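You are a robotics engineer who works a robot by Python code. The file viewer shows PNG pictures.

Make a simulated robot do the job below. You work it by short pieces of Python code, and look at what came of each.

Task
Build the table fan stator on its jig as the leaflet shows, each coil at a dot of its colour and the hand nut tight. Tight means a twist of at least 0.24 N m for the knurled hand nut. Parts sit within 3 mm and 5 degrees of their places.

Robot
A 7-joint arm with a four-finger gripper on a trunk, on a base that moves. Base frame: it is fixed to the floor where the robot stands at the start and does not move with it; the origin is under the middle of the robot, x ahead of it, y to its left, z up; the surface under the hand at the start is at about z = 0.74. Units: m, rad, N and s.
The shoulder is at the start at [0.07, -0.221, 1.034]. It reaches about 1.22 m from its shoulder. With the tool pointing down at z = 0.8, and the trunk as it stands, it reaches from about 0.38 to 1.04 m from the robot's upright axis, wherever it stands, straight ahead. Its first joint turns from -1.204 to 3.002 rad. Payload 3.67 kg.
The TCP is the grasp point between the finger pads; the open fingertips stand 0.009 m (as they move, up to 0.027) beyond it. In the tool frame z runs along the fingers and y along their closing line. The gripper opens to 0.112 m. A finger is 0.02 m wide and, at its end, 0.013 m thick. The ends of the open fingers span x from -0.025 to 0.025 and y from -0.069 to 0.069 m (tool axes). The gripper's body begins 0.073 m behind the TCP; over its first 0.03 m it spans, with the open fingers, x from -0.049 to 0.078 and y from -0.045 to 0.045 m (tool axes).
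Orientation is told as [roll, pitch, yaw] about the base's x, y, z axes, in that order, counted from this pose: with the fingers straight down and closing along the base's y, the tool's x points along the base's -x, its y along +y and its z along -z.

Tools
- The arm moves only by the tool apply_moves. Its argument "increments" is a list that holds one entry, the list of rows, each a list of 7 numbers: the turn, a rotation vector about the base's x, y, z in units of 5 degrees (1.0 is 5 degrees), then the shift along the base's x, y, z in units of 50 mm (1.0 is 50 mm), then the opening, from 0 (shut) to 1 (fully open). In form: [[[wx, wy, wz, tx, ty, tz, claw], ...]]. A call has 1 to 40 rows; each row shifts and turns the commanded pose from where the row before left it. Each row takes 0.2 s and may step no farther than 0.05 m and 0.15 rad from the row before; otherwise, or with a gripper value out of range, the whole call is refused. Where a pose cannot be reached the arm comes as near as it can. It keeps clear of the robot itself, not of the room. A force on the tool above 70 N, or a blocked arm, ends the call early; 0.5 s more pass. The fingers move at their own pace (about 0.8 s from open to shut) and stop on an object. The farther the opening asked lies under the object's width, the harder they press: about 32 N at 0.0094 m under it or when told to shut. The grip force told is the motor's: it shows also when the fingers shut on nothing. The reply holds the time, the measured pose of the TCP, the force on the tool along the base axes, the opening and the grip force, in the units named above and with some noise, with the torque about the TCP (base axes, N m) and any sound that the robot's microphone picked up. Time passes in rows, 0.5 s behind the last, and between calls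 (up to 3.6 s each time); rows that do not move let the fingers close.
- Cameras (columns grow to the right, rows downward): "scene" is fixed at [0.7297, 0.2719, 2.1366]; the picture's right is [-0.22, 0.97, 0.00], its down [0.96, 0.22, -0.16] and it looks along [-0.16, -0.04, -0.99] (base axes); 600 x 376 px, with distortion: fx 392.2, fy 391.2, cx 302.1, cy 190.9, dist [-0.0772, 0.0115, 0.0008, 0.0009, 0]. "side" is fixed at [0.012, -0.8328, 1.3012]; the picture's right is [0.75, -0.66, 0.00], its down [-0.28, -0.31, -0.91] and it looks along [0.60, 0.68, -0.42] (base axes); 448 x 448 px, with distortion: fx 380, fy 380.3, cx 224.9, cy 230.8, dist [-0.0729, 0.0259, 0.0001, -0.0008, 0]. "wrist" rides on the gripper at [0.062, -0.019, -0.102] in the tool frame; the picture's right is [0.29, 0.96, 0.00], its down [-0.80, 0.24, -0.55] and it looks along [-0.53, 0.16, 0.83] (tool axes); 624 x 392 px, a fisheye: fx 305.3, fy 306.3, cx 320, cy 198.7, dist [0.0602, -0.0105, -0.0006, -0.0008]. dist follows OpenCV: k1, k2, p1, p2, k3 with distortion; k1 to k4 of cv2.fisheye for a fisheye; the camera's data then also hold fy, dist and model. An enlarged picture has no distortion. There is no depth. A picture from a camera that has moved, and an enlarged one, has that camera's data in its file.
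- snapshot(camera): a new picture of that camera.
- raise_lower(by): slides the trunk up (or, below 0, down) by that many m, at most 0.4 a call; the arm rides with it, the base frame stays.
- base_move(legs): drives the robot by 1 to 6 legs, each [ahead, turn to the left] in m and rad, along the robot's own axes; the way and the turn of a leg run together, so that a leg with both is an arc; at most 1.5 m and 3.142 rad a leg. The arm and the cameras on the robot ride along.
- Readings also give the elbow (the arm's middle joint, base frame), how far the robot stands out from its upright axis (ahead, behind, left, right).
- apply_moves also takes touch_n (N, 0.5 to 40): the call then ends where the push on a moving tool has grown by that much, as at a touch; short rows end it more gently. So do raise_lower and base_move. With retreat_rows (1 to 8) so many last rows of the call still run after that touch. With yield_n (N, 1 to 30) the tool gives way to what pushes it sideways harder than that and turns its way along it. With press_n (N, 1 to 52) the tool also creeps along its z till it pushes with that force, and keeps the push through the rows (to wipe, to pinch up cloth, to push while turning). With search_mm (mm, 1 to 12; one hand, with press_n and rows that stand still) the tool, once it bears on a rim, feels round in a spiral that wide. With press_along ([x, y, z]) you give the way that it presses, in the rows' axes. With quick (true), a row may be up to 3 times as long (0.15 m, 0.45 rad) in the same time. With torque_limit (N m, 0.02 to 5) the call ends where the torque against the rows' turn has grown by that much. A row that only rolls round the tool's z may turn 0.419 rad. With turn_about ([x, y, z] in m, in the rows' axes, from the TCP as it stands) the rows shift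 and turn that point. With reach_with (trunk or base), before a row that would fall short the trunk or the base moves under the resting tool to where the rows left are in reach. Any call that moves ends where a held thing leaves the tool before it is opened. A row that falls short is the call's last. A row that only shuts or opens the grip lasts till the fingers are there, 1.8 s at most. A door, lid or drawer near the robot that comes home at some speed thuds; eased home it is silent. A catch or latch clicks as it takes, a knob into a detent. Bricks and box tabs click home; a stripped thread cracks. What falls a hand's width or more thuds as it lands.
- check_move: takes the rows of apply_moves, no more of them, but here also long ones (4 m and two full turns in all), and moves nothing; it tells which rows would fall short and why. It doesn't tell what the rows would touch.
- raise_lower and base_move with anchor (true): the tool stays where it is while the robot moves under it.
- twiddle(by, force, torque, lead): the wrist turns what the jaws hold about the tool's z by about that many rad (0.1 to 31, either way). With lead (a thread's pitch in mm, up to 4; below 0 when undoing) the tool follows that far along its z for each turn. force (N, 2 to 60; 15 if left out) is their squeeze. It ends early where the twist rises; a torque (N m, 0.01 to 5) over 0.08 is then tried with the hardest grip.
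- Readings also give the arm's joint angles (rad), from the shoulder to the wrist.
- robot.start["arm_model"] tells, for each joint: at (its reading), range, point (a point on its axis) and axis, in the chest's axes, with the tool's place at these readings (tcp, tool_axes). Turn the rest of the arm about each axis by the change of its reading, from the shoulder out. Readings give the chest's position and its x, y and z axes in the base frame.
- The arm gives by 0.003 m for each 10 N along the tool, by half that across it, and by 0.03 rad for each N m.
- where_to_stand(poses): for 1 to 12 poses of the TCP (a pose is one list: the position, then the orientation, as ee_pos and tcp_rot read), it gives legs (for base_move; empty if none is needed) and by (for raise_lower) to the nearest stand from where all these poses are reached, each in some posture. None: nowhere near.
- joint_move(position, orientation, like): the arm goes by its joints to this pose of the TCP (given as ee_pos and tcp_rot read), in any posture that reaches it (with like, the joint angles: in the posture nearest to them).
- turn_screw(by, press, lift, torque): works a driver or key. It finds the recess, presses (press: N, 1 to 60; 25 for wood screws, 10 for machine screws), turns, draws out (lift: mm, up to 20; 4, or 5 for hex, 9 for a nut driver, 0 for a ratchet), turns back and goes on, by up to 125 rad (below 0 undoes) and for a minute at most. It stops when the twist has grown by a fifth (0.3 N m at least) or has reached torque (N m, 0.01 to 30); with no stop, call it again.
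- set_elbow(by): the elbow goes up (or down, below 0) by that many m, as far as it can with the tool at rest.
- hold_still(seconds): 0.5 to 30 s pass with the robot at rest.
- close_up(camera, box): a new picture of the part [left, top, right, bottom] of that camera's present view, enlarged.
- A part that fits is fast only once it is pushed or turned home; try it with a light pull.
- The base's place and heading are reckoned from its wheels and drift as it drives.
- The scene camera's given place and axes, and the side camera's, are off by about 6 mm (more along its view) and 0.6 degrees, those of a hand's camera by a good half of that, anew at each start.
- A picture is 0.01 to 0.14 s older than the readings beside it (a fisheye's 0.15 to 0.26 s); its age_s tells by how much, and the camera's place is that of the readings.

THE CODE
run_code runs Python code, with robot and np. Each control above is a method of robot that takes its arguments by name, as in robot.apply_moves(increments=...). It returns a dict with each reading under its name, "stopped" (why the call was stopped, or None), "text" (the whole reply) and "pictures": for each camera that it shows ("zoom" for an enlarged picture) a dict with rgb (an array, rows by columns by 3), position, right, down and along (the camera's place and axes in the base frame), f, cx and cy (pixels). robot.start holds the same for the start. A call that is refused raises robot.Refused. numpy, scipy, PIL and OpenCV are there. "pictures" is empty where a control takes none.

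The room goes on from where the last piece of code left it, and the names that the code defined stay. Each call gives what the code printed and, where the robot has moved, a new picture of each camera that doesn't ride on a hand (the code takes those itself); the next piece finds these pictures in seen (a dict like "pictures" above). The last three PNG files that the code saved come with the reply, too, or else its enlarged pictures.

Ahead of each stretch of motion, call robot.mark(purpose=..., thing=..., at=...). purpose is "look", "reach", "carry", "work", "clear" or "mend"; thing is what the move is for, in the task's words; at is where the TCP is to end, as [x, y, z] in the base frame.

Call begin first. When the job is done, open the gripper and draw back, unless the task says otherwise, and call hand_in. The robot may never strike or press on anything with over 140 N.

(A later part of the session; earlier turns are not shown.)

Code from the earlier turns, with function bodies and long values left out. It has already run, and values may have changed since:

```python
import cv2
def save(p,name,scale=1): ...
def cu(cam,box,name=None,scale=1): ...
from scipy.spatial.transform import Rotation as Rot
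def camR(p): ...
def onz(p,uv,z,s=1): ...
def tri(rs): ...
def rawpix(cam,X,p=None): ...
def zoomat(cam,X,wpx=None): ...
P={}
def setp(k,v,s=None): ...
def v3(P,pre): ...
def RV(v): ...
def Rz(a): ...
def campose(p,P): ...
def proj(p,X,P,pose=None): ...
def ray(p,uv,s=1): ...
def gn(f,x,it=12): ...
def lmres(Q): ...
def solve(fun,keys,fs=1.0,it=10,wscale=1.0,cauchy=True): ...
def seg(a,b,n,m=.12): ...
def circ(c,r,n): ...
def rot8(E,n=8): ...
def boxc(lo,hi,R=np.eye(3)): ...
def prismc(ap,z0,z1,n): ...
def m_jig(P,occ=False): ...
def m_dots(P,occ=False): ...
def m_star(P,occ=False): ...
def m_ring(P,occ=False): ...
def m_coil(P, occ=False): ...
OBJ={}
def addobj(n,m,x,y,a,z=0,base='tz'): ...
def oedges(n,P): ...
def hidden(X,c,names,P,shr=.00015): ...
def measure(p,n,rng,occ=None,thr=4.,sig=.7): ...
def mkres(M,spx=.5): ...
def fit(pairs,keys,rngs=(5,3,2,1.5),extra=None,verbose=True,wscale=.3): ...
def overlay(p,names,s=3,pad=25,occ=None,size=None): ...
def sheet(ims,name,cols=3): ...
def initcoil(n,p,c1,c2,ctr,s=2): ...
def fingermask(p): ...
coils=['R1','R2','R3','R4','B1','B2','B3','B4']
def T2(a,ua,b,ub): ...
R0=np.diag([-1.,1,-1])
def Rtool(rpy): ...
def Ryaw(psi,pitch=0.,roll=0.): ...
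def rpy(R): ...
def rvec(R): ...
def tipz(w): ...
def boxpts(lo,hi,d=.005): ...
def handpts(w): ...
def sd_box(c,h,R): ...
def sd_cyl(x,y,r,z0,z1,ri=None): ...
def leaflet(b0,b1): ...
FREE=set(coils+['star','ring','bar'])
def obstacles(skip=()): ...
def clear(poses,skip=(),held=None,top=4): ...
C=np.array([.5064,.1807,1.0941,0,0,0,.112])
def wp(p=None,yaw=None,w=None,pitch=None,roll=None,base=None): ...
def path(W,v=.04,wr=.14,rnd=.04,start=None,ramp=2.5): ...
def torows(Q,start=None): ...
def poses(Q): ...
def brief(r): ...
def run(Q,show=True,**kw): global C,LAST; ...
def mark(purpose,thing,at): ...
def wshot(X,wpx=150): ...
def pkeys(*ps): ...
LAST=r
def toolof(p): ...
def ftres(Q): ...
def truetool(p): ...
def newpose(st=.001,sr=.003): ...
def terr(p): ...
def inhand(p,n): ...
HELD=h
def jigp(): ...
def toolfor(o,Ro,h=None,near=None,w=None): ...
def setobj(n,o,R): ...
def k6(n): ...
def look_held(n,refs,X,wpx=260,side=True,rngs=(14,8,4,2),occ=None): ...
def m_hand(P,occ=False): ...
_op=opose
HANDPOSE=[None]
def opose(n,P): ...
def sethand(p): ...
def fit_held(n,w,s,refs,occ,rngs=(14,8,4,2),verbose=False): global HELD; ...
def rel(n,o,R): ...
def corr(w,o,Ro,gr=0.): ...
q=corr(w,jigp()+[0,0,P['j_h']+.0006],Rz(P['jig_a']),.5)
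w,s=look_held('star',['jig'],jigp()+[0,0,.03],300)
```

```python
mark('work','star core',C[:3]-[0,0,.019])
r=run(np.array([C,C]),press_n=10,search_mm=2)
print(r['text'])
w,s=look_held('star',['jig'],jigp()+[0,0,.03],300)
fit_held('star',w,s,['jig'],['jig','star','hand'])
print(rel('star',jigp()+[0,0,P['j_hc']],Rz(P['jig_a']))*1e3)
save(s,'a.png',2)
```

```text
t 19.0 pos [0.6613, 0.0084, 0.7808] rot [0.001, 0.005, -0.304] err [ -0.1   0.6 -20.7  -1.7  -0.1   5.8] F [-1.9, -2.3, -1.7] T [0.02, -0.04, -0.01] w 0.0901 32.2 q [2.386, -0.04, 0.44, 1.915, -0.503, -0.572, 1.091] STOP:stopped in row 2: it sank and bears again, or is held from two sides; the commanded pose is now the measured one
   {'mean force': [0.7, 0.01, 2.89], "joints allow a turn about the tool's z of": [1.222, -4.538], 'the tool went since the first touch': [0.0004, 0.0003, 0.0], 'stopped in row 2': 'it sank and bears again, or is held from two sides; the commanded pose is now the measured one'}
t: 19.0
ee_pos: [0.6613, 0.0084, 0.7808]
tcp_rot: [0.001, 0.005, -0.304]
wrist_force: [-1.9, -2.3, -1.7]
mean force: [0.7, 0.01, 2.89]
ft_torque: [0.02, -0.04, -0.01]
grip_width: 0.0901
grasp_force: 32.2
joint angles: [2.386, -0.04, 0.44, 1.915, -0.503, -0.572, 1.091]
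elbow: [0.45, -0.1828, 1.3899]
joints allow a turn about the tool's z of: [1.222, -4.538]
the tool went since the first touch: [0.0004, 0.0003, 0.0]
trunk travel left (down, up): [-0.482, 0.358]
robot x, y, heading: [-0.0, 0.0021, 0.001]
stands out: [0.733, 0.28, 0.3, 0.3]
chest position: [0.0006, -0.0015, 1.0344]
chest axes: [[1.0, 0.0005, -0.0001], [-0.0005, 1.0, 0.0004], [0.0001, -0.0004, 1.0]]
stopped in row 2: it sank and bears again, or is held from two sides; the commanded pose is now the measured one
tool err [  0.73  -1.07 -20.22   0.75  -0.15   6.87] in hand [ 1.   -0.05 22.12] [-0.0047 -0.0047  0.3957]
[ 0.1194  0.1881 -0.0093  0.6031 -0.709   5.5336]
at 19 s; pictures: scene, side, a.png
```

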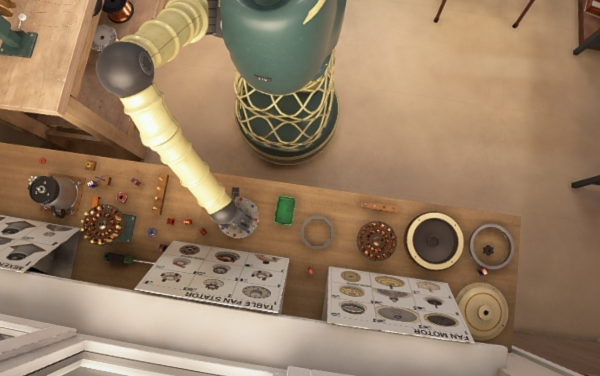

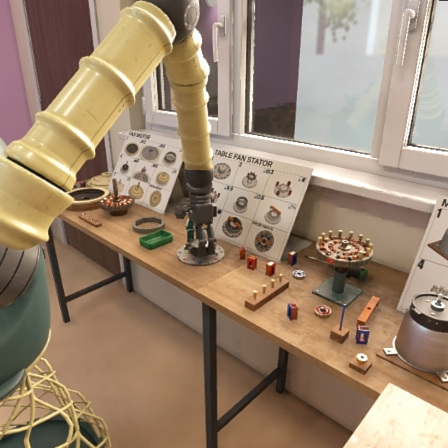

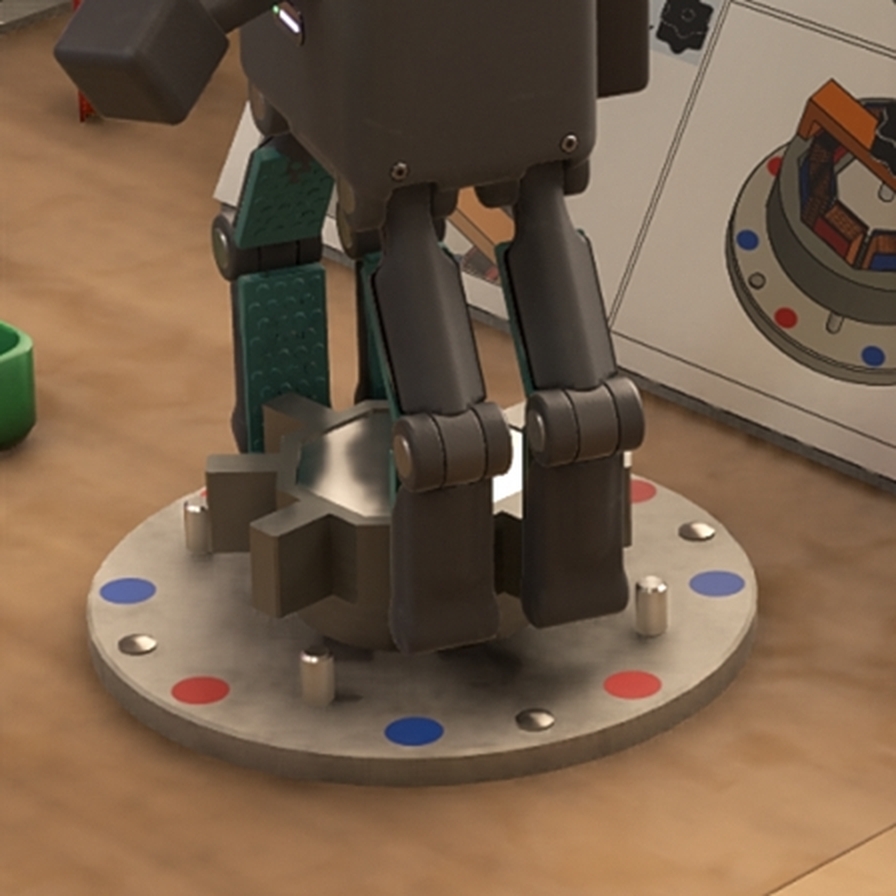

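```python
def sync():
    global C
    e=np.array(LAST['tcp_rot']); e[2]+=2*np.pi*np.round((C[5]-e[2])/(2*np.pi)); C=np.r_[LAST['ee_pos'],e,C[6]]
sync(); FREE.discard('star')
_run=run
def run(Q,show=True,**kw):
    r=_run(Q,show,**kw)
    if 'commanded pose is now the measured' in r['text']: sync()
    return r
def gq(n,psi,cover,tip=.014,w=.038):
    xc=.025+.0075-cover
    return np.array([P[n+'_x']+xc*np.cos(psi),P[n+'_y']+xc*np.sin(psi),P['tz']+tip+.027,0,0,psi,w])
def recheck(n,cams=('scene','side')):
    c=np.array([P[n+'_x'],P[n+'_y'],P['tz']+.019]); old=np.array([P[n+'_x'],P[n+'_y'],P[n+'_a']])
    ps=[zoomat(k,c) for k in cams]; fit([(p,n) for p in ps],[n+'_x',n+'_y',n+'_a'],rngs=(3,2,1.5))
    print('moved',(np.array([P[n+'_x'],P[n+'_y'],P[n+'_a']])-old)*1e3); return ps
g=gq('R4',P['R4_a'],.007)
a=wp(w=.103); up=wp([C[0],C[1],.875],base=a,pitch=0,roll=0)
Q=path([up,wp([g[0]-.02,g[1]-.01,.875],base=g),wp([g[0],g[1],g[2]+.032],base=g)],start=a,rnd=.05)
print(len(Q),clear(poses(Q),skip=['core','plate','table']),clear(poses([g])),robot.check_move(increments=[torows(Q)])['text'])
```

```text
14 [('R4', np.float64(10.7), 13), ('leaf1', np.float64(13.9), 13), ('leaf2', np.float64(30.6), 13), ('stud', np.float64(42.9), 0)] [('R4', np.float64(7.0), 0), ('leaf1', np.float64(13.7), 0), ('table', np.float64(14.1), 0), ('leaf2', np.float64(26.7), 0)] every row is in reach
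at 19 s; pictures: scene, side
```

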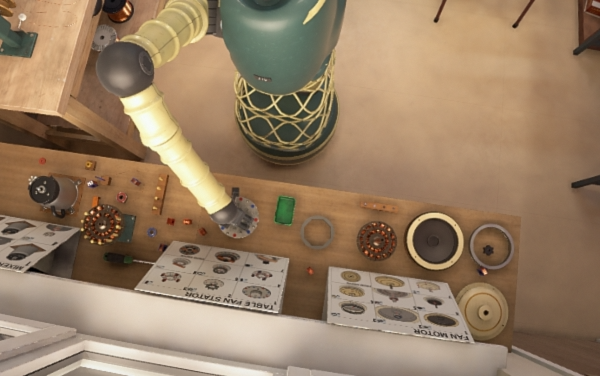

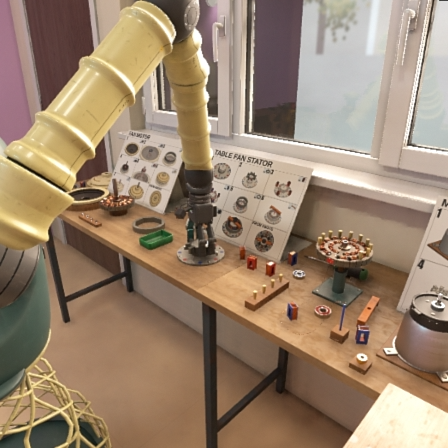

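```python
mark('clear','star core',up)
run(np.array([a]),show=False)
mark('reach','red coil',g)
run(Q)
def look_coil(n,side=True):
    c=np.array([P[n+'_x'],P[n+'_y'],P['tz']+.019]); newpose(); w=wshot(c,130); sethand(w)
    s=zoomat('side',c) if side else None
    fit([(w,n,[n,'hand'])],pkeys(w),rngs=(24,14,8,4,2),verbose=False)
    fit([(w,n,[n,'hand'])],pkeys(w)+[n+'_a'],rngs=(3,2),verbose=True)
    h=inhand(w,n); print('tool err',(terr(w)*1e3).round(2),'coil in tool',(h[0]*1e3).round(2),Rot.from_matrix(R0@h[1]).as_euler('xyz'))
    sheet([overlay(x,[n],size=500,pad=60,occ=[n,'hand']) for x in [w]+([s] if side else [])],'a.png')
    return w
w=look_coil('R4')
s=zoomat('side',jigp()+[0,0,.02]); sc=zoomat('scene',jigp()+[0,0,.02])
P.update(star_rx=0.,star_ry=0.)
fit([(s,'star',['star','jig'])],['star_x','star_y','star_a']); print(rel('star',jigp()+[0,0,P['j_hc']],Rz(P['jig_a']))*1e3)
save(s,'b.png',2)
```

```text
t 22.9 pos [0.8057, 0.286, 0.8136] rot [0.0, 0.001, -0.651] err [ 1.7 -0.2  1.4  0.6  0.8  3.9] F [-0.1, 0.1, -0.2] T [0.0, 0.02, 0.02] w 0.038 0.0 q [2.058, -0.311, 0.691, 1.091, -0.543, -1.07, 1.538] 
   {"joints allow a turn about the tool's z of": [0.349, -4.712]}
n 22 med px 0.08 p10_tx=-1.22±0.20 p10_ty=-0.46±0.18 p10_tz=-0.25±0.94 p10_rx=-1.24±2.38 p10_ry=-0.21±2.13 p10_rz=0.26±2.99 R4_a=-653.03±5.82
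tool err [ 0.09 -0.64  0.27 -0.18  1.04  3.87] coil in tool [25.9   0.61 73.29] [ 0.0008 -0.0007 -0.002 ]
n 196 med px 0.12 star_x=661.02±0.07 star_y=7.30±0.08 star_a=92.39±1.91
[ 0.1265  0.4323 -0.0093  0.      0.      5.1015]
at 23 s; pictures: scene, side, a.png, b.png
```

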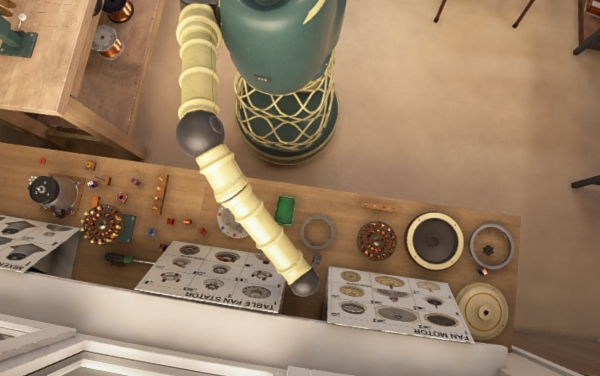

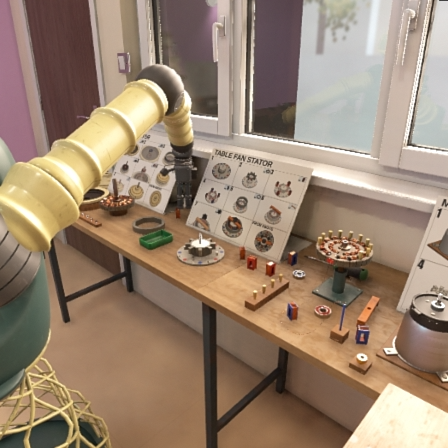

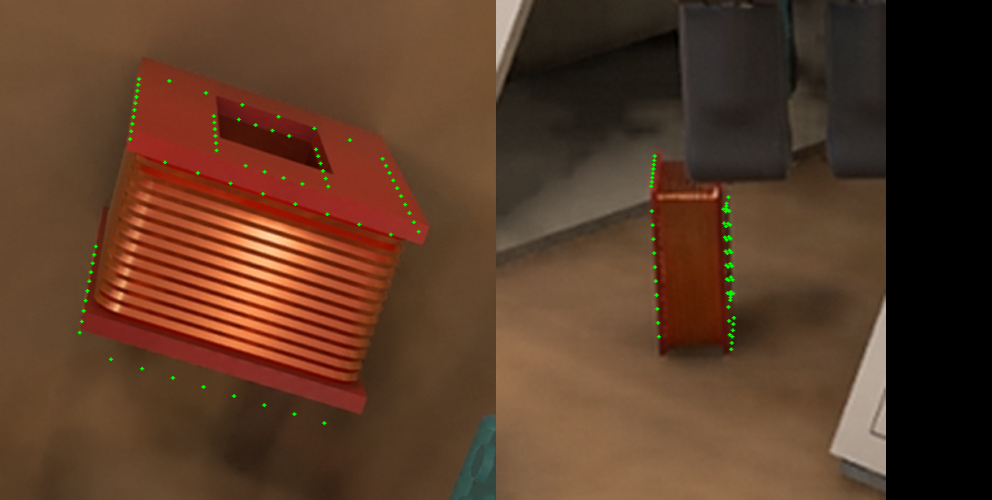

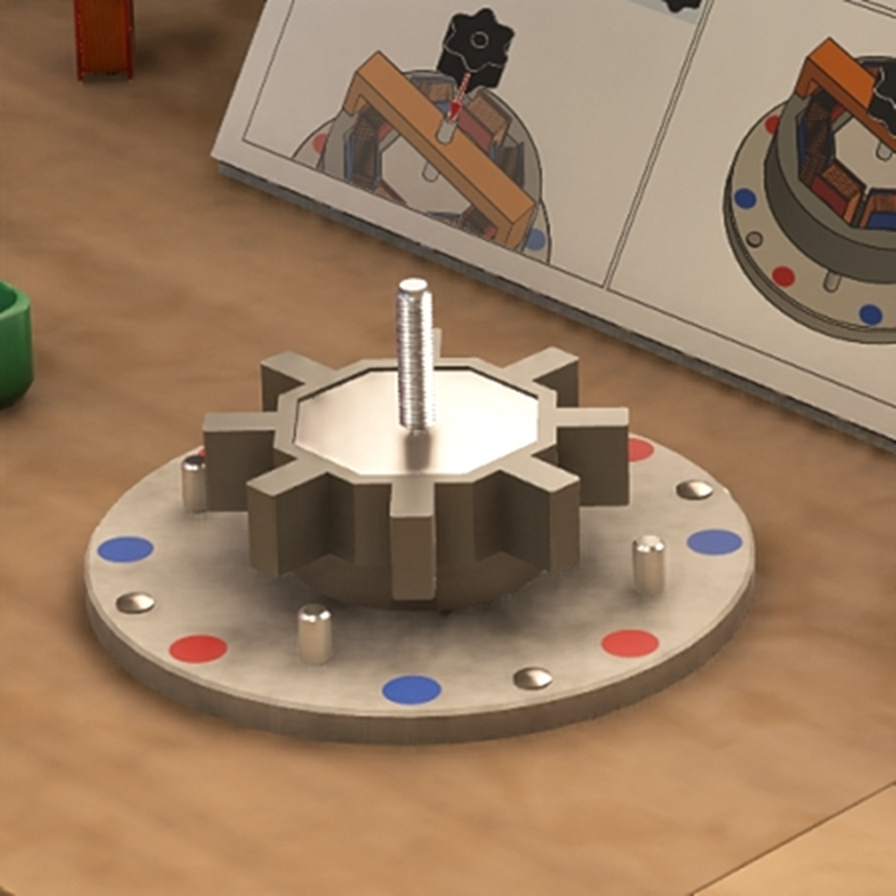

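```python
_mc=m_coil
P['c_f']=.0015
def m_coil2(P,occ=False):
    if occ: return _mc(P,True)
    t,w,h,f=P['c_t']/2,P['c_w']/2,P['c_h'],P['c_f']
    E=np.vstack([seg([t-f,-w,h],[t-f,w,h],6),seg([t-f,w,h],[t,w,h],2,.35),seg([t-f,-w,h],[t,-w,h],2,.35)])
    return np.vstack([_mc(P),rot8(E,2)])
NC=len(_mc(P))
for n in coils: OBJ[n]=(m_coil2,'tz')
_measure=measure
def measure(p,n,rng,occ=None):
    idx,m,nn=_measure(p,n,rng,occ,thr=2.0 if p['cam']=='wrist' else 4.,sig=1.0 if p['cam']=='wrist' else .7)
    if n in coils and p['cam']!='wrist': k=idx<NC; return idx[k],m[k],nn[k]
    return idx,m,nn
def coarse(p,names,keys,rng=40,occ=None,cap=6):
    pose=campose(p,P); H,W=p['rgb'].shape[:2]; U=[];N=[];I=[]
    for n in names:
        X,T=oedges(n,P); uv=proj(p,X,P); tt=proj(p,X+T*1e-4,P)-uv; nn=np.c_[-tt[:,1],tt[:,0]]/np.linalg.norm(tt,axis=1)[:,None]
        ok=~hidden(X,pose[0],occ or names,P)&(uv[:,0]>0)&(uv[:,0]<W)&(uv[:,1]>0)&(uv[:,1]<H); U.append(uv[ok]);N.append(nn[ok]);I.append(np.where(ok)[0])
    U=np.vstack(U);N=np.vstack(N)
    im=cv2.GaussianBlur(p['rgb'].astype(np.float32),(0,0),1.3); gy,gx=np.gradient(im,axis=(0,1))
    if 'mask' in p: gx[p['mask']]=0; gy[p['mask']]=0
    gx=np.pad(gx,((rng+2,rng+2),(rng+2,rng+2),(0,0))); gy=np.pad(gy,((rng+2,rng+2),(rng+2,rng+2),(0,0)))
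    S=0
    for (u,v),n in zip(U.round().astype(int),N):
        sl=(slice(v+2,v+2*rng+3),slice(u+2,u+2*rng+3)); S=S+np.tanh(np.linalg.norm(gx[sl]*n[0]+gy[sl]*n[1],axis=2)/cap*2)
    j,i=np.unravel_index(S.argmax(),S.shape); sh=np.array([i-rng,j-rng])
    solve(lambda Q:(proj(p,np.vstack([oedges(n,Q)[0][ix] for n,ix in zip(names,I)]),Q)-U-sh).mean(0)/.3,keys,it=2,cauchy=False,fs=100)
    return sh,S.max()/len(U)
def look_coil(n,side=True,w=None):
    c=np.array([P[n+'_x'],P[n+'_y'],P['tz']+.019]); newpose(); w=wshot(c,150); sethand(w)
    s=zoomat('side',c) if side else None
    print(coarse(w,[n],pkeys(w)[:2],60,[n,'hand']))
    fit([(w,n,[n,'hand'])],pkeys(w)+[n+'_a'],rngs=(6,4,2),verbose=True)
    h=inhand(w,n); print('tool err',(terr(w)*1e3).round(2),'coil in tool',(h[0]*1e3).round(2),Rot.from_matrix(R0@h[1]).as_euler('xyz'))
    sheet([overlay(x,[n],size=500,pad=60,occ=[n,'hand']) for x in [w]+([s] if side else [])],'a.png')
    return w
w=look_coil('R4')
```

```text
(array([ 9, -3]), np.float64(0.9539022598074106))
n 56 med px 0.21 p11_tx=0.00±0.13 p11_ty=-1.21±0.12 p11_tz=0.35±0.29 p11_rx=0.42±2.21 p11_ry=2.87±1.98 p11_rz=0.24±2.99 R4_a=-653.51±4.31
tool err [ 1.31 -1.39  0.88  1.49  4.11  3.85] coil in tool [27.08  0.5  73.99] [ 0.0013 -0.0042 -0.0024]
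at 23 s; pictures: a.png
```

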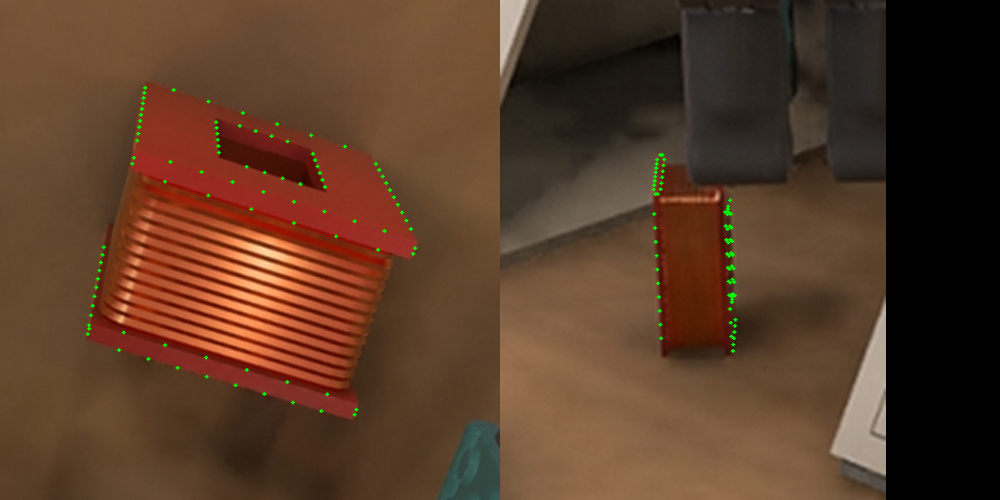

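```python
def bias(w,k=.5):
    t,R=truetool(w); return t-w['tcp']+k*(w['tcp']-w['C'][:3])
def grip_coil(n,w,g,side=True):
    global HELD
    q=g.copy(); q[:3]-=bias(w); q[5]=g[5]+((P[n+'_a']-g[5]+np.pi/2)%np.pi-np.pi/2); q[6]=min(C[6],.034)
    Q=path([q],v=.014,ramp=1.5); Q=np.vstack([Q,wp(w=.012,base=q)])
    run(Q)
    c=np.array([P[n+'_x'],P[n+'_y'],P['tz']+.019]); newpose(); w=wshot(c,190); sethand(w)
    print(coarse(w,[n],pkeys(w)[:2],60,[n,'hand']))
    fit([(w,n,[n,'hand'])],pkeys(w)+[n+'_a'],rngs=(6,4,2),verbose=False)
    fit([(w,n,[n,'hand'])],k6(n),rngs=(3,2),verbose=True)
    h=inhand(w,n)
    if h[1][0,0]>0: P[n+'_a']+=np.pi; P[n+'_rx']*=-1; P[n+'_ry']*=-1; h=inhand(w,n)
    HELD=h; FREE.discard(n)
    print('tool err',(terr(w)*1e3).round(2),'coil in tool',(h[0]*1e3).round(2),Rot.from_matrix(R0@h[1]).as_euler('xyz'))
    sheet([overlay(x,[n],size=600,pad=60,occ=[n,'hand']) for x in [w]+([zoomat('side',c)] if side else [])],'a.png')
    return w
w=grip_coil('R4',w,g)
```

```text
t 24.4 pos [0.8056, 0.2865, 0.7787] rot [0.0, 0.001, -0.651] err [ 2.1 -1.  -1.3  0.6  0.8  2.5] F [0.4, -0.7, 1.0] T [0.01, -0.02, 0.0] w 0.0234 31.8 q [2.007, -0.311, 0.696, 1.086, -0.588, -1.045, 1.559] 
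   {"joints allow a turn about the tool's z of": [0.524, -4.712]}
(array([ 9, 10]), np.float64(0.9395763994343298))
n 58 med px 0.09 R4_x=783.72±0.11 R4_y=301.74±0.08 R4_z=0.12±0.26 R4_a=-653.29±3.10 R4_rx=-0.15±4.14 R4_ry=-0.61±1.55
tool err [ 1.12 -1.67 -1.    1.91  3.02  3.48] coil in tool [26.14  0.02 39.79] [ 0.0002 -0.0042 -0.0033]
at 24 s; pictures: scene, side, a.png
```

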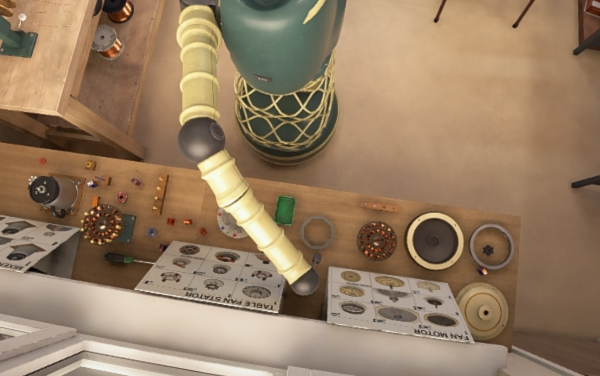

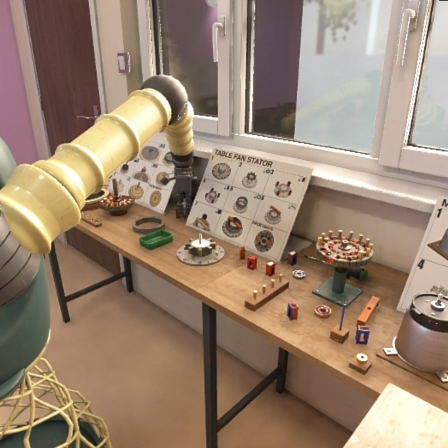

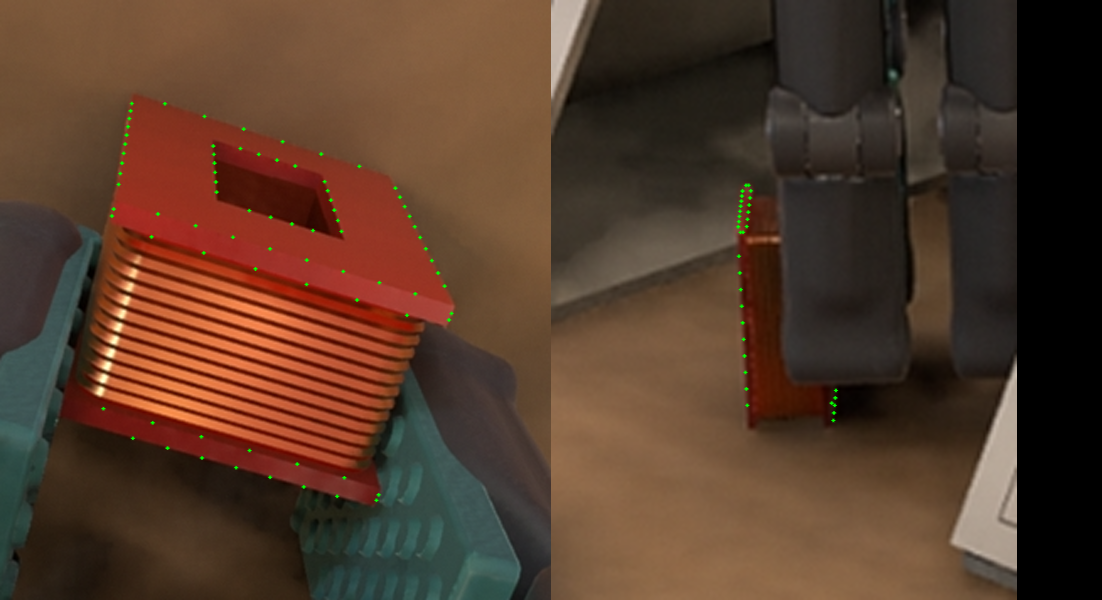

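```python
P.update(star_x=P['jig_x']+.0001,star_y=P['jig_y']+.0002,star_a=P['jig_a']+.005,star_z=P['jig_z']+P['j_hc'])
def tooth(k,gap,dz=0.,dy=0.):
    R=Rz(P['star_a']+k*np.pi/4); o=opose('star',P)[0]
    return o+R@[P['s_rt']+P['c_t']/2+gap,dy,P['s_h']/2-P['c_h']/2+dz],R
def heldcoil(): return boxpts([-.0075,-.012,0],[.0075,.012,.038])@HELD[1].T+HELD[0]
EJ=np.array([.0002,-.0016,-.0009])
def preins(k,near):
    q=toolfor(*tooth(k,.004,.0008),near=near); q[:3]-=EJ
    q1=toolfor(*tooth(k,.012,.002),near=near); q1[:3]-=EJ
    return q1,q
q1,q=preins(-2,-1.48)
Q=path([wp([C[0]-.012,C[1],.87]),wp([.72,.15,.875],yaw=-.95),wp([q1[0],q1[1],.875],base=q1),q1,q],v=.035,rnd=.04)
print(len(Q),clear(poses(Q),held=heldcoil(),skip=['table'],top=6))
```

```text
18 [('core', np.float64(1.3), 17), ('plate', np.float64(4.3), 17), ('leaf1', np.float64(17.1), 0), ('stud', np.float64(22.7), 12), ('leaf2', np.float64(27.5), 0), ('R1', np.float64(32.2), 16)]
at 24 s; pictures: none, as the robot has not moved
```

```python
mark('carry','red coil',toolfor(*tooth(-2,-.016),near=-1.48))
run(Q)
ON=[]
def look_ins(n,k,side=True):
    global HELD
    newpose(); o,R=tooth(k,-.025); w=wshot(o+[0,0,.019],210); t,Rt=truetool(w); setobj(n,t+Rt@HELD[0],Rt@HELD[1]); sethand(w)
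    w2=wshot(t+Rt@HELD[0]+[0,0,.02],170)
    occ=['jig','star',n,'hand']+ON; refs=['star']+ON
    print(coarse(w,refs,pkeys(w)[:2],25,occ))
    fit([(x,m,occ) for x in (w,w2) for m in refs+['jig']],pkeys(w),rngs=(5,3,2),verbose=False)
    t,Rt=truetool(w); setobj(n,t+Rt@HELD[0],Rt@HELD[1]); sethand(w)
    s=zoomat('side',o+[0,0,.019])
    fit([(w2,n,occ)],k6(n),rngs=(8,4,2),verbose=False)
    fit([(x,m,occ) for x in (w,w2) for m in refs+['jig',n]]+([(s,n,occ)] if side else []),k6(n)+pkeys(w),rngs=(2,1.5),verbose=True)
    HELD=inhand(w,n); print('tool err',(terr(w)*1e3).round(2),'in hand',(HELD[0]*1e3).round(2),Rot.from_matrix(R0@HELD[1]).as_euler('xyz'))
    e=rel(n,*tooth(k,0)); print('gap, side, height, rot:',(e*1e3).round(2))
    sheet([overlay(x,refs+['jig',n],size=650,occ=occ) for x in (w,s)],'a.png')
    return w,e
w,e=look_ins('R4',-2)
```

```text
t 28.4 pos [0.6709, -0.0756, 0.7922] rot [-0.003, 0.006, -1.473] err [2.2 0.2 0.6 1.5 3.  2.3] F [0.6, -0.5, -0.3] T [-0.03, -0.01, -0.03] w 0.0234 31.6 q [2.423, 0.056, 0.34, 1.96, -0.496, -0.56, 2.131] 
   {"joints allow a turn about the tool's z of": [1.396, -5.585]}
(array([ 15, -11]), np.float64(0.873207190884231))
n 230 med px 0.13 R4_x=667.80±0.10 R4_y=-52.62±0.06 R4_z=13.26±0.20 R4_a=-1477.70±2.39 R4_rx=-1.78±3.00 R4_ry=5.30±1.96 p13_tx=-1.37±0.05 p13_ty=-1.80±0.03 p13_tz=-0.11±0.12 p13_rx=1.18±1.66 p13_ry=-0.46±1.30 p13_rz=0.20±0.72
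tool err [ 1.7  -3.18  0.51  4.8   2.36  0.82] in hand [26.16  0.   39.84] [ 0.0003 -0.0039 -0.0033]
gap, side, height, rot: [ 5.49  1.23  2.29 -1.78  5.3   0.81]
at 28 s; pictures: scene, side, a.png
```

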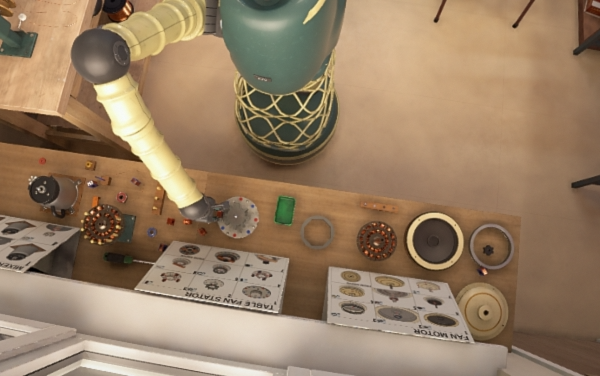

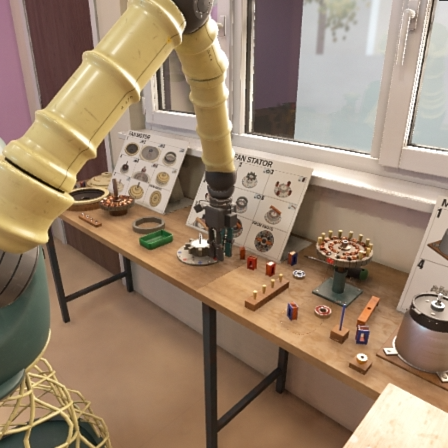

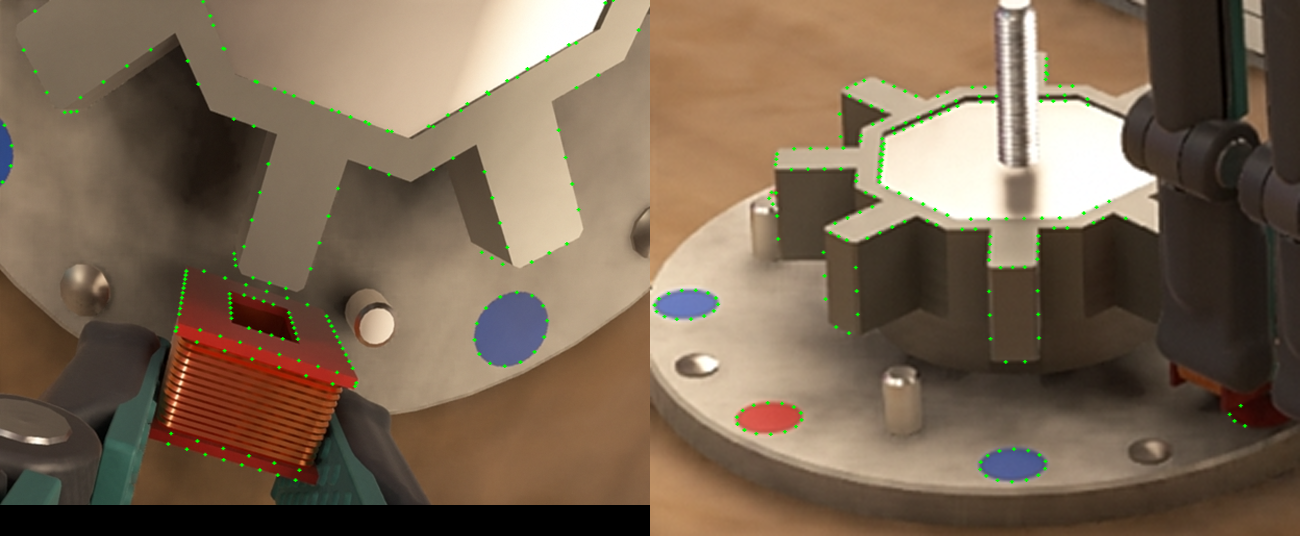

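```python
def closein(n,k,w,gap=.001,kb=.4):
    q=toolfor(*tooth(k,gap)); q[:3]-=bias(w,kb)
    run(np.array([C+(q-C)*.5,C+(q-C)*.85,q]))
    return look_ins(n,k)
w,e=closein('R4',-2,w)
```

```text
t 29.3 pos [0.6705, -0.0724, 0.7907] rot [-0.003, 0.006, -1.473] err [ 2.2 -1.3  0.9  1.9  2.9  2.3] F [0.0, -1.6, -0.6] T [-0.03, -0.01, 0.0] w 0.0234 31.4 q [2.419, 0.049, 0.342, 1.958, -0.492, -0.557, 2.135] 
   {"joints allow a turn about the tool's z of": [1.396, -5.76]}
(array([  9, -12]), np.float64(0.9112415677602947))
n 245 med px 0.18 R4_x=667.31±0.12 R4_y=-47.35±0.07 R4_z=10.81±0.19 R4_a=-1476.40±2.45 R4_rx=-0.95±3.32 R4_ry=5.05±2.18 p14_tx=-0.58±0.04 p14_ty=-1.35±0.02 p14_tz=0.97±0.11 p14_rx=1.05±1.46 p14_ry=-1.36±1.29 p14_rz=0.92±0.61
tool err [ 1.67 -2.63 -0.27  5.03  2.88  1.29] in hand [26.18  0.03 39.75] [ 0.0017 -0.0041 -0.0024]
gap, side, height, rot: [ 0.2   1.23 -0.17 -0.95  5.05  2.11]
at 29 s; pictures: scene, side, a.png
```

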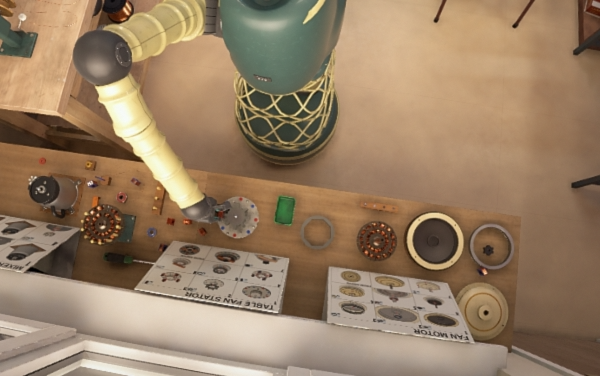

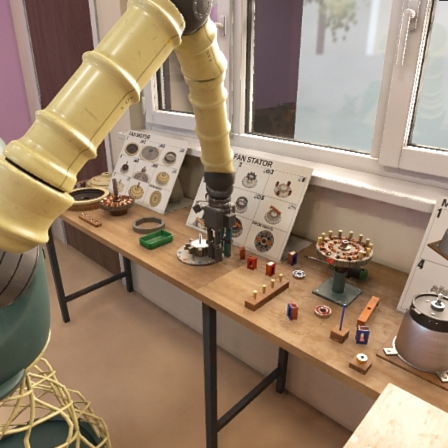

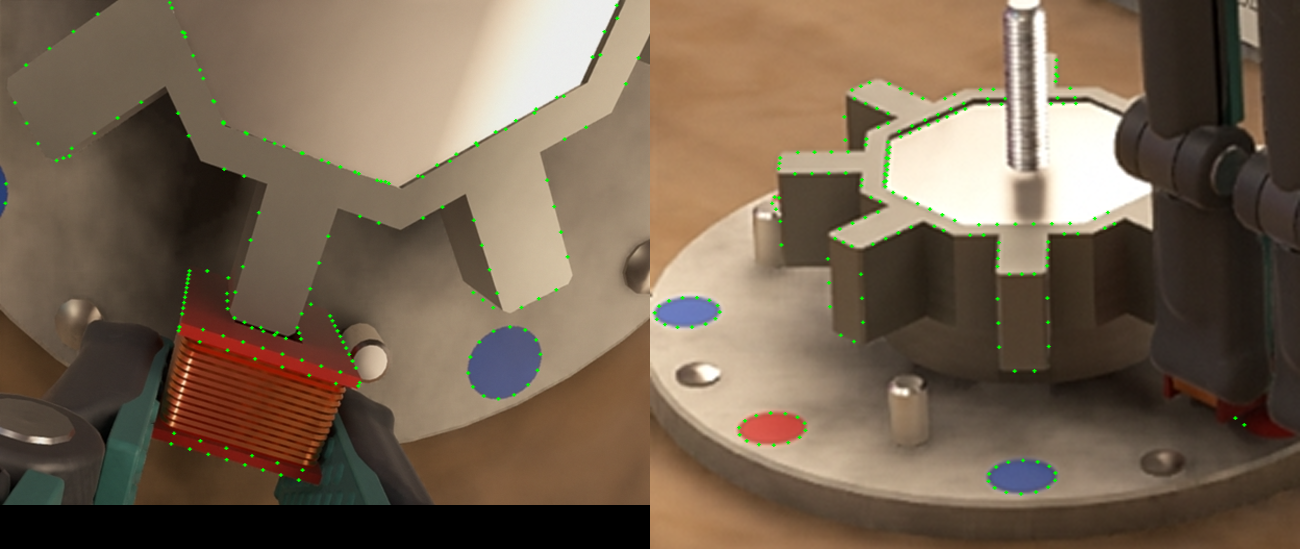

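```python
def push_on(n,k,e,f=8,gain=.75):
    o,R=tooth(k,0); q=C.copy(); d=-R@[0,e[1],e[2]]*gain; q[:3]+=d
    mark('work',('red' if n[0]=='R' else 'blue')+' coil',q[:3]-R[:,0]*(.016+e[0]))
    if np.linalg.norm(d)>.0003: run(np.array([q]),show=False)
    r=run(np.array([C,C]),press_n=f,search_mm=2.5,press_along=[float(x) for x in -R[:,0]])
    return look_ins(n,k)
w,e=push_on('R4',-2,e)
```

```text
t 48.2 pos [0.6665, -0.055, 0.7916] rot [-0.028, -0.028, -1.468] err [ -0.9  16.2   1.7 -34.5  24.4   6.9] F [4.2, -6.3, 0.0] T [-0.13, -0.13, -0.16] w 0.0234 32.0 q [2.428, -0.021, 0.339, 1.937, -0.419, -0.59, 2.103] 
   {'mean force': [-1.02, -6.7, -0.61], "joints allow a turn about the tool's z of": [1.222, -5.76], 'the tool went since the first touch': [-0.0002, 0.0006, 0.0018]}
(array([-1,  8]), np.float64(0.8485293083248843))
n 252 med px 0.28 R4_x=663.77±0.38 R4_y=-31.48±0.18 R4_z=11.88±0.19 R4_a=-1465.50±3.71 R4_rx=-28.56±9.93 R4_ry=-7.68±4.70 p15_tx=0.27±0.04 p15_ty=0.82±0.03 p15_tz=-1.10±0.10 p15_rx=-1.13±1.49 p15_ry=1.91±1.70 p15_rz=8.16±0.63
tool err [  0.36  14.63   1.47 -34.95  26.15  14.13] in hand [26.52  0.02 39.58] [ 0.0012  0.0207 -0.004 ]
gap, side, height, rot: [-15.92  -0.83   0.91 -28.51  -7.87  13.01]
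at 48 s; pictures: scene, side, a.png
```

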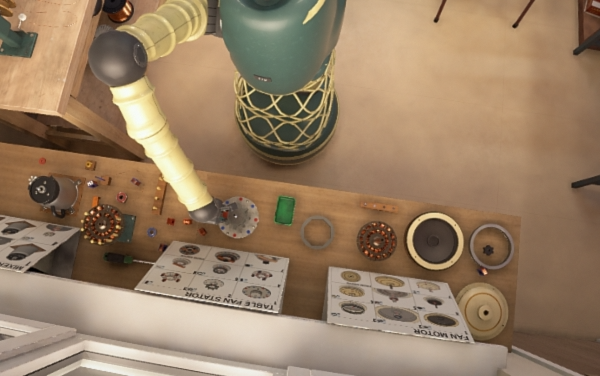

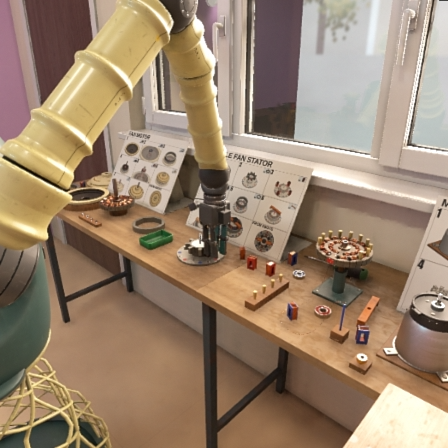

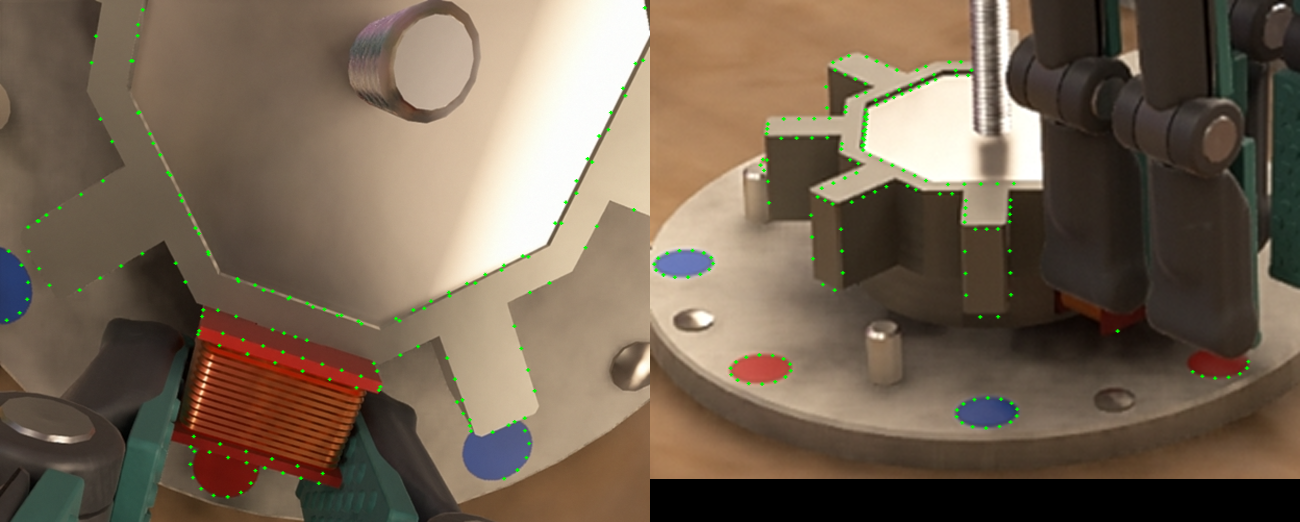

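```python
print(LAST['text'][-300:])
sync(); ON.append('R4')
def plan_next(k,g,zt=None,via=()):
    o,R=tooth(k,0); a=wp(w=.031); b=wp(C[:3]+R[:,0]*.008+[0,0,.004],base=a,roll=0,pitch=0)
    zt=zt or .835
    Q=path([b,wp([b[0],b[1],zt]+R[:,0]*.004,base=b)]+list(via)+[wp([g[0],g[1],max(zt,g[2]+.05)],base=g),wp([g[0],g[1],g[2]+.032],base=g)],start=a,rnd=.03)
    return a,Q
g=gq('R2',P['R2_a'],.007)
a,Q=plan_next(-2,g)
print(len(Q),clear(poses(Q),skip=['core']),clear(poses([g])))
```

```text
ce the first touch: [-0.0002, 0.0006, 0.0018]
trunk travel left (down, up): [-0.482, 0.358]
robot x, y, heading: [-0.0001, 0.0021, 0.001]
stands out: [0.743, 0.28, 0.3, 0.3]
chest position: [0.0005, -0.0006, 1.0357]
chest axes: [[1.0, -0.0002, -0.0004], [0.0002, 1.0, 0.0007], [0.0004, -0.0007, 1.0]]
17 [('R2', np.float64(10.7), 16), ('R1', np.float64(12.4), 16), ('plate', np.float64(19.5), 0), ('R3', np.float64(23.4), 16)] [('R1', np.float64(4.5), 0), ('R2', np.float64(7.0), 0), ('table', np.float64(14.1), 0), ('R3', np.float64(17.1), 0)]
at 48 s; pictures: none, as the robot has not moved
```

```python
for n in ['R1','R2','R3','B1','B2','B3','B4']:
    for d in (0,np.pi):
        psi=(P[n+'_a']+d+2.6)%(2*np.pi)-2.6
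        print(n,round(psi,2),[(k,float(v)) for k,v,_ in clear(poses([gq(n,psi,.0065 if n[0]=='R' else .0045,w=.034)]),skip=[n,'table'])])
```

```text
R1 -0.72 [('leaf1', -2.2), ('R2', 12.9), ('R3', 53.4), ('plate', 55.0)]
R1 2.42 [('plate', 6.2), ('R2', 23.9), ('leaf1', 25.0), ('core', 29.2)]
R2 0.27 [('R1', 6.5), ('leaf1', 18.2), ('R3', 19.2), ('B1', 50.1)]
R2 3.41 [('R3', 16.7), ('R1', 30.2), ('strip', 63.5), ('leaf1', 67.2)]
R3 -1.51 [('strip', -5.2), ('brg2', 6.0), ('pegs', 6.1), ('leaf1', 40.2)]
R3 1.63 [('R2', 1.3), ('leaf1', 32.5), ('strip', 46.6), ('B1', 47.9)]
B1 1.53 [('leaf1', -3.0), ('brg2', 46.4), ('R3', 47.8), ('disc', 50.3)]
B1 -1.61 [('brg2', 2.7), ('leaf1', 29.2), ('disc', 31.0), ('R3', 47.2)]
B2 -0.42 [('brg1', 5.8), ('disc', 23.9), ('block', 45.0), ('needle', 51.4)]
B2 2.72 [('strip', 25.9), ('pegs', 33.1), ('disc', 33.2), ('brg1', 60.9)]
B3 0.68 [('block', -2.6), ('bar', 0.9), ('needle', 5.8), ('jplate', 16.1)]
B3 -2.46 [('jplate', -4.3), ('ynut', -1.9), ('block', 5.2), ('needle', 10.1)]
B4 -0.88 [('cover', -7.3), ('gring', 9.3), ('bowl', 32.6), ('leaf2', 74.6)]
B4 2.26 [('gring', -5.3), ('cover', 11.1), ('bowl', 57.4), ('leaf2', 103.8)]
at 48 s; pictures: none, as the robot has not moved
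```

```python
g=gq('R2',P['R2_a'],.0065,w=.034)
a,Q=plan_next(-2,g)
mark('clear','red coil',Q[3]); run(np.array([a]))
mark('reach','red coil',g); run(Q)
w=look_coil('R2')
def check_on(names=None):
    s=zoomat('side',jigp()+[0,0,.02]); sc=zoomat('scene',jigp()+[0,0,.02]); sheet([cv2.resize(x['rgb'],None,fx=1.6,fy=1.6,interpolation=cv2.INTER_CUBIC) for x in (s,sc)],'b.png'); return s,sc
setobj('R4',*tooth(-2,-.0159,-.0002)); s,sc=check_on()
```

```text
t 49.2 pos [0.6683, -0.056, 0.7923] rot [-0.028, -0.029, -1.468] err [ 1.8 -1.   0.7 -1.  -0.1  0. ] F [-0.7, -0.1, -0.4] T [0.0, 0.01, 0.04] w 0.0311 0.1 q [2.428, -0.023, 0.339, 1.937, -0.417, -0.59, 2.103] 
   {'mean force': [-0.12, -0.48, -0.46], "joints allow a turn about the tool's z of": [1.222, -5.76]}
t 53.2 pos [0.7447, -0.1532, 0.8116] rot [0.006, 0.003, 0.27] err [ 0.1  0.8 -0.6  5.   4.5  4.5] F [1.2, 0.0, 0.5] T [0.01, -0.03, 0.0] w 0.0343 0.0 q [2.255, 0.438, 0.586, 1.803, -0.965, -0.906, 0.56] 
   {"joints allow a turn about the tool's z of": [3.491, -3.665]}
(array([3, 6]), np.float64(0.9715123710243144))
n 61 med px 0.19 p16_tx=-0.23±0.08 p16_ty=-0.69±0.15 p16_tz=-0.10±0.27 p16_rx=-0.99±2.38 p16_ry=1.71±1.34 p16_rz=0.14±2.99 R2_a=269.62±4.41
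tool err [-0.38 -0.32  0.22  4.14  6.95  6.11] coil in tool [25.14 -0.06 73.36] [-0.0058 -0.0056 -0.002 ]
at 53 s; pictures: scene, side, a.png, b.png
```

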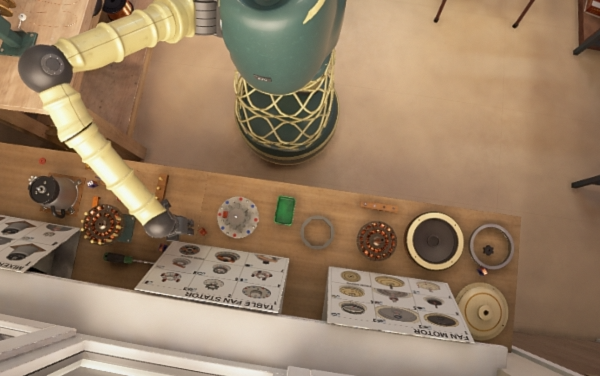

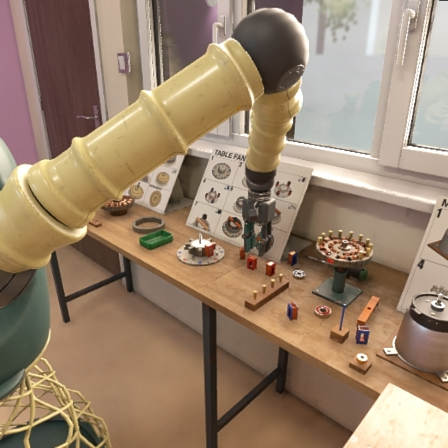

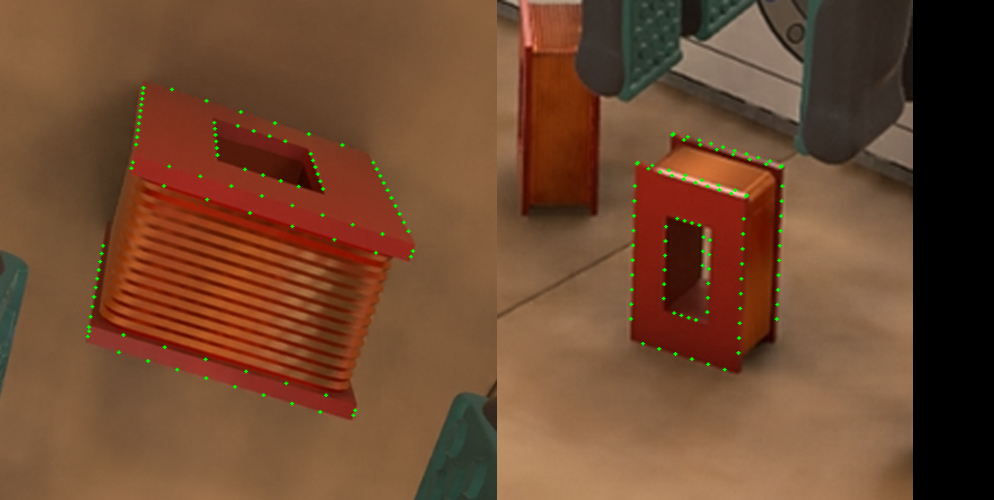

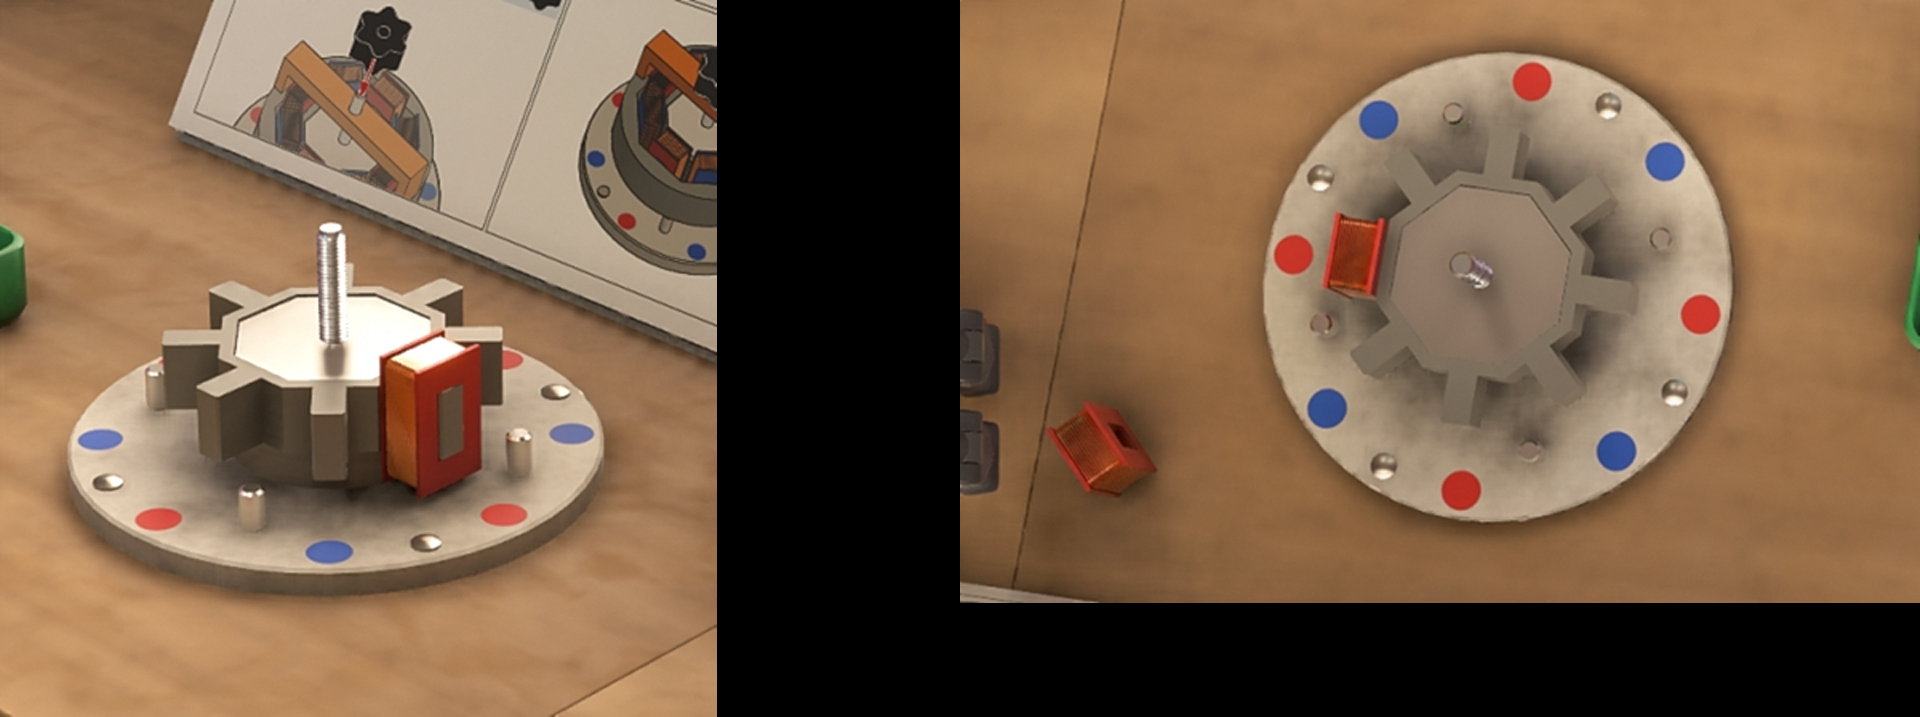

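```python
def bias(w,k=.9):
    t,R=truetool(w); return t-w['tcp']+k*(w['tcp']-w['C'][:3])
w=grip_coil('R2',w,g)
def preins(k,near,EJ):
    q=toolfor(*tooth(k,.004,.0008),near=near); q[:3]-=EJ
    q1=toolfor(*tooth(k,.008,.002),near=near); q1[:3]-=EJ
    return q1,q
def plan_carry(k,near,w,zt=.84,via=(),lift=(0,0),v=.035):
    q1,q=preins(k,near,(terr(w)[:3]+EJ)/2)
    Q=path([wp([C[0]+lift[0],C[1]+lift[1],zt])]+list(via)+[wp([q1[0],q1[1],zt],base=q1),q1,q],v=v,rnd=.03)
    print(len(Q),clear(poses(Q),held=heldcoil(),skip=['table'],top=6),robot.check_move(increments=[torows(Q[:40])])['text'])
    return Q
Q=plan_carry(0,.09,w)
```

```text
t 54.8 pos [0.7426, -0.1526, 0.7796] rot [0.006, 0.006, 0.278] err [-2.4  1.  -0.3  4.2  7.4  8.4] F [0.0, 0.0, 0.5] T [0.0, -0.01, -0.02] w 0.0235 31.7 q [2.217, 0.419, 0.564, 1.799, -0.983, -0.859, 0.564] 
   {"joints allow a turn about the tool's z of": [3.491, -3.665]}
(array([16,  2]), np.float64(0.9399230139094406))
n 60 med px 0.1 R2_x=719.53±0.05 R2_y=-160.79±0.13 R2_z=-0.06±0.26 R2_a=275.55±3.06 R2_rx=-0.16±3.54 R2_ry=-0.11±1.49
tool err [-0.6  -0.35 -0.29  4.94  9.17 10.77] coil in tool [25.48 -0.   40.68] [-0.0074 -0.0076 -0.0048]
10 [('core', np.float64(3.5), 9), ('plate', np.float64(4.0), 9), ('leaf1', np.float64(14.6), 8), ('R1', np.float64(17.2), 0), ('R3', np.float64(30.2), 0), ('stud', np.float64(47.5), 9)] every row is in reach
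at 55 s; pictures: scene, side, a.png
```

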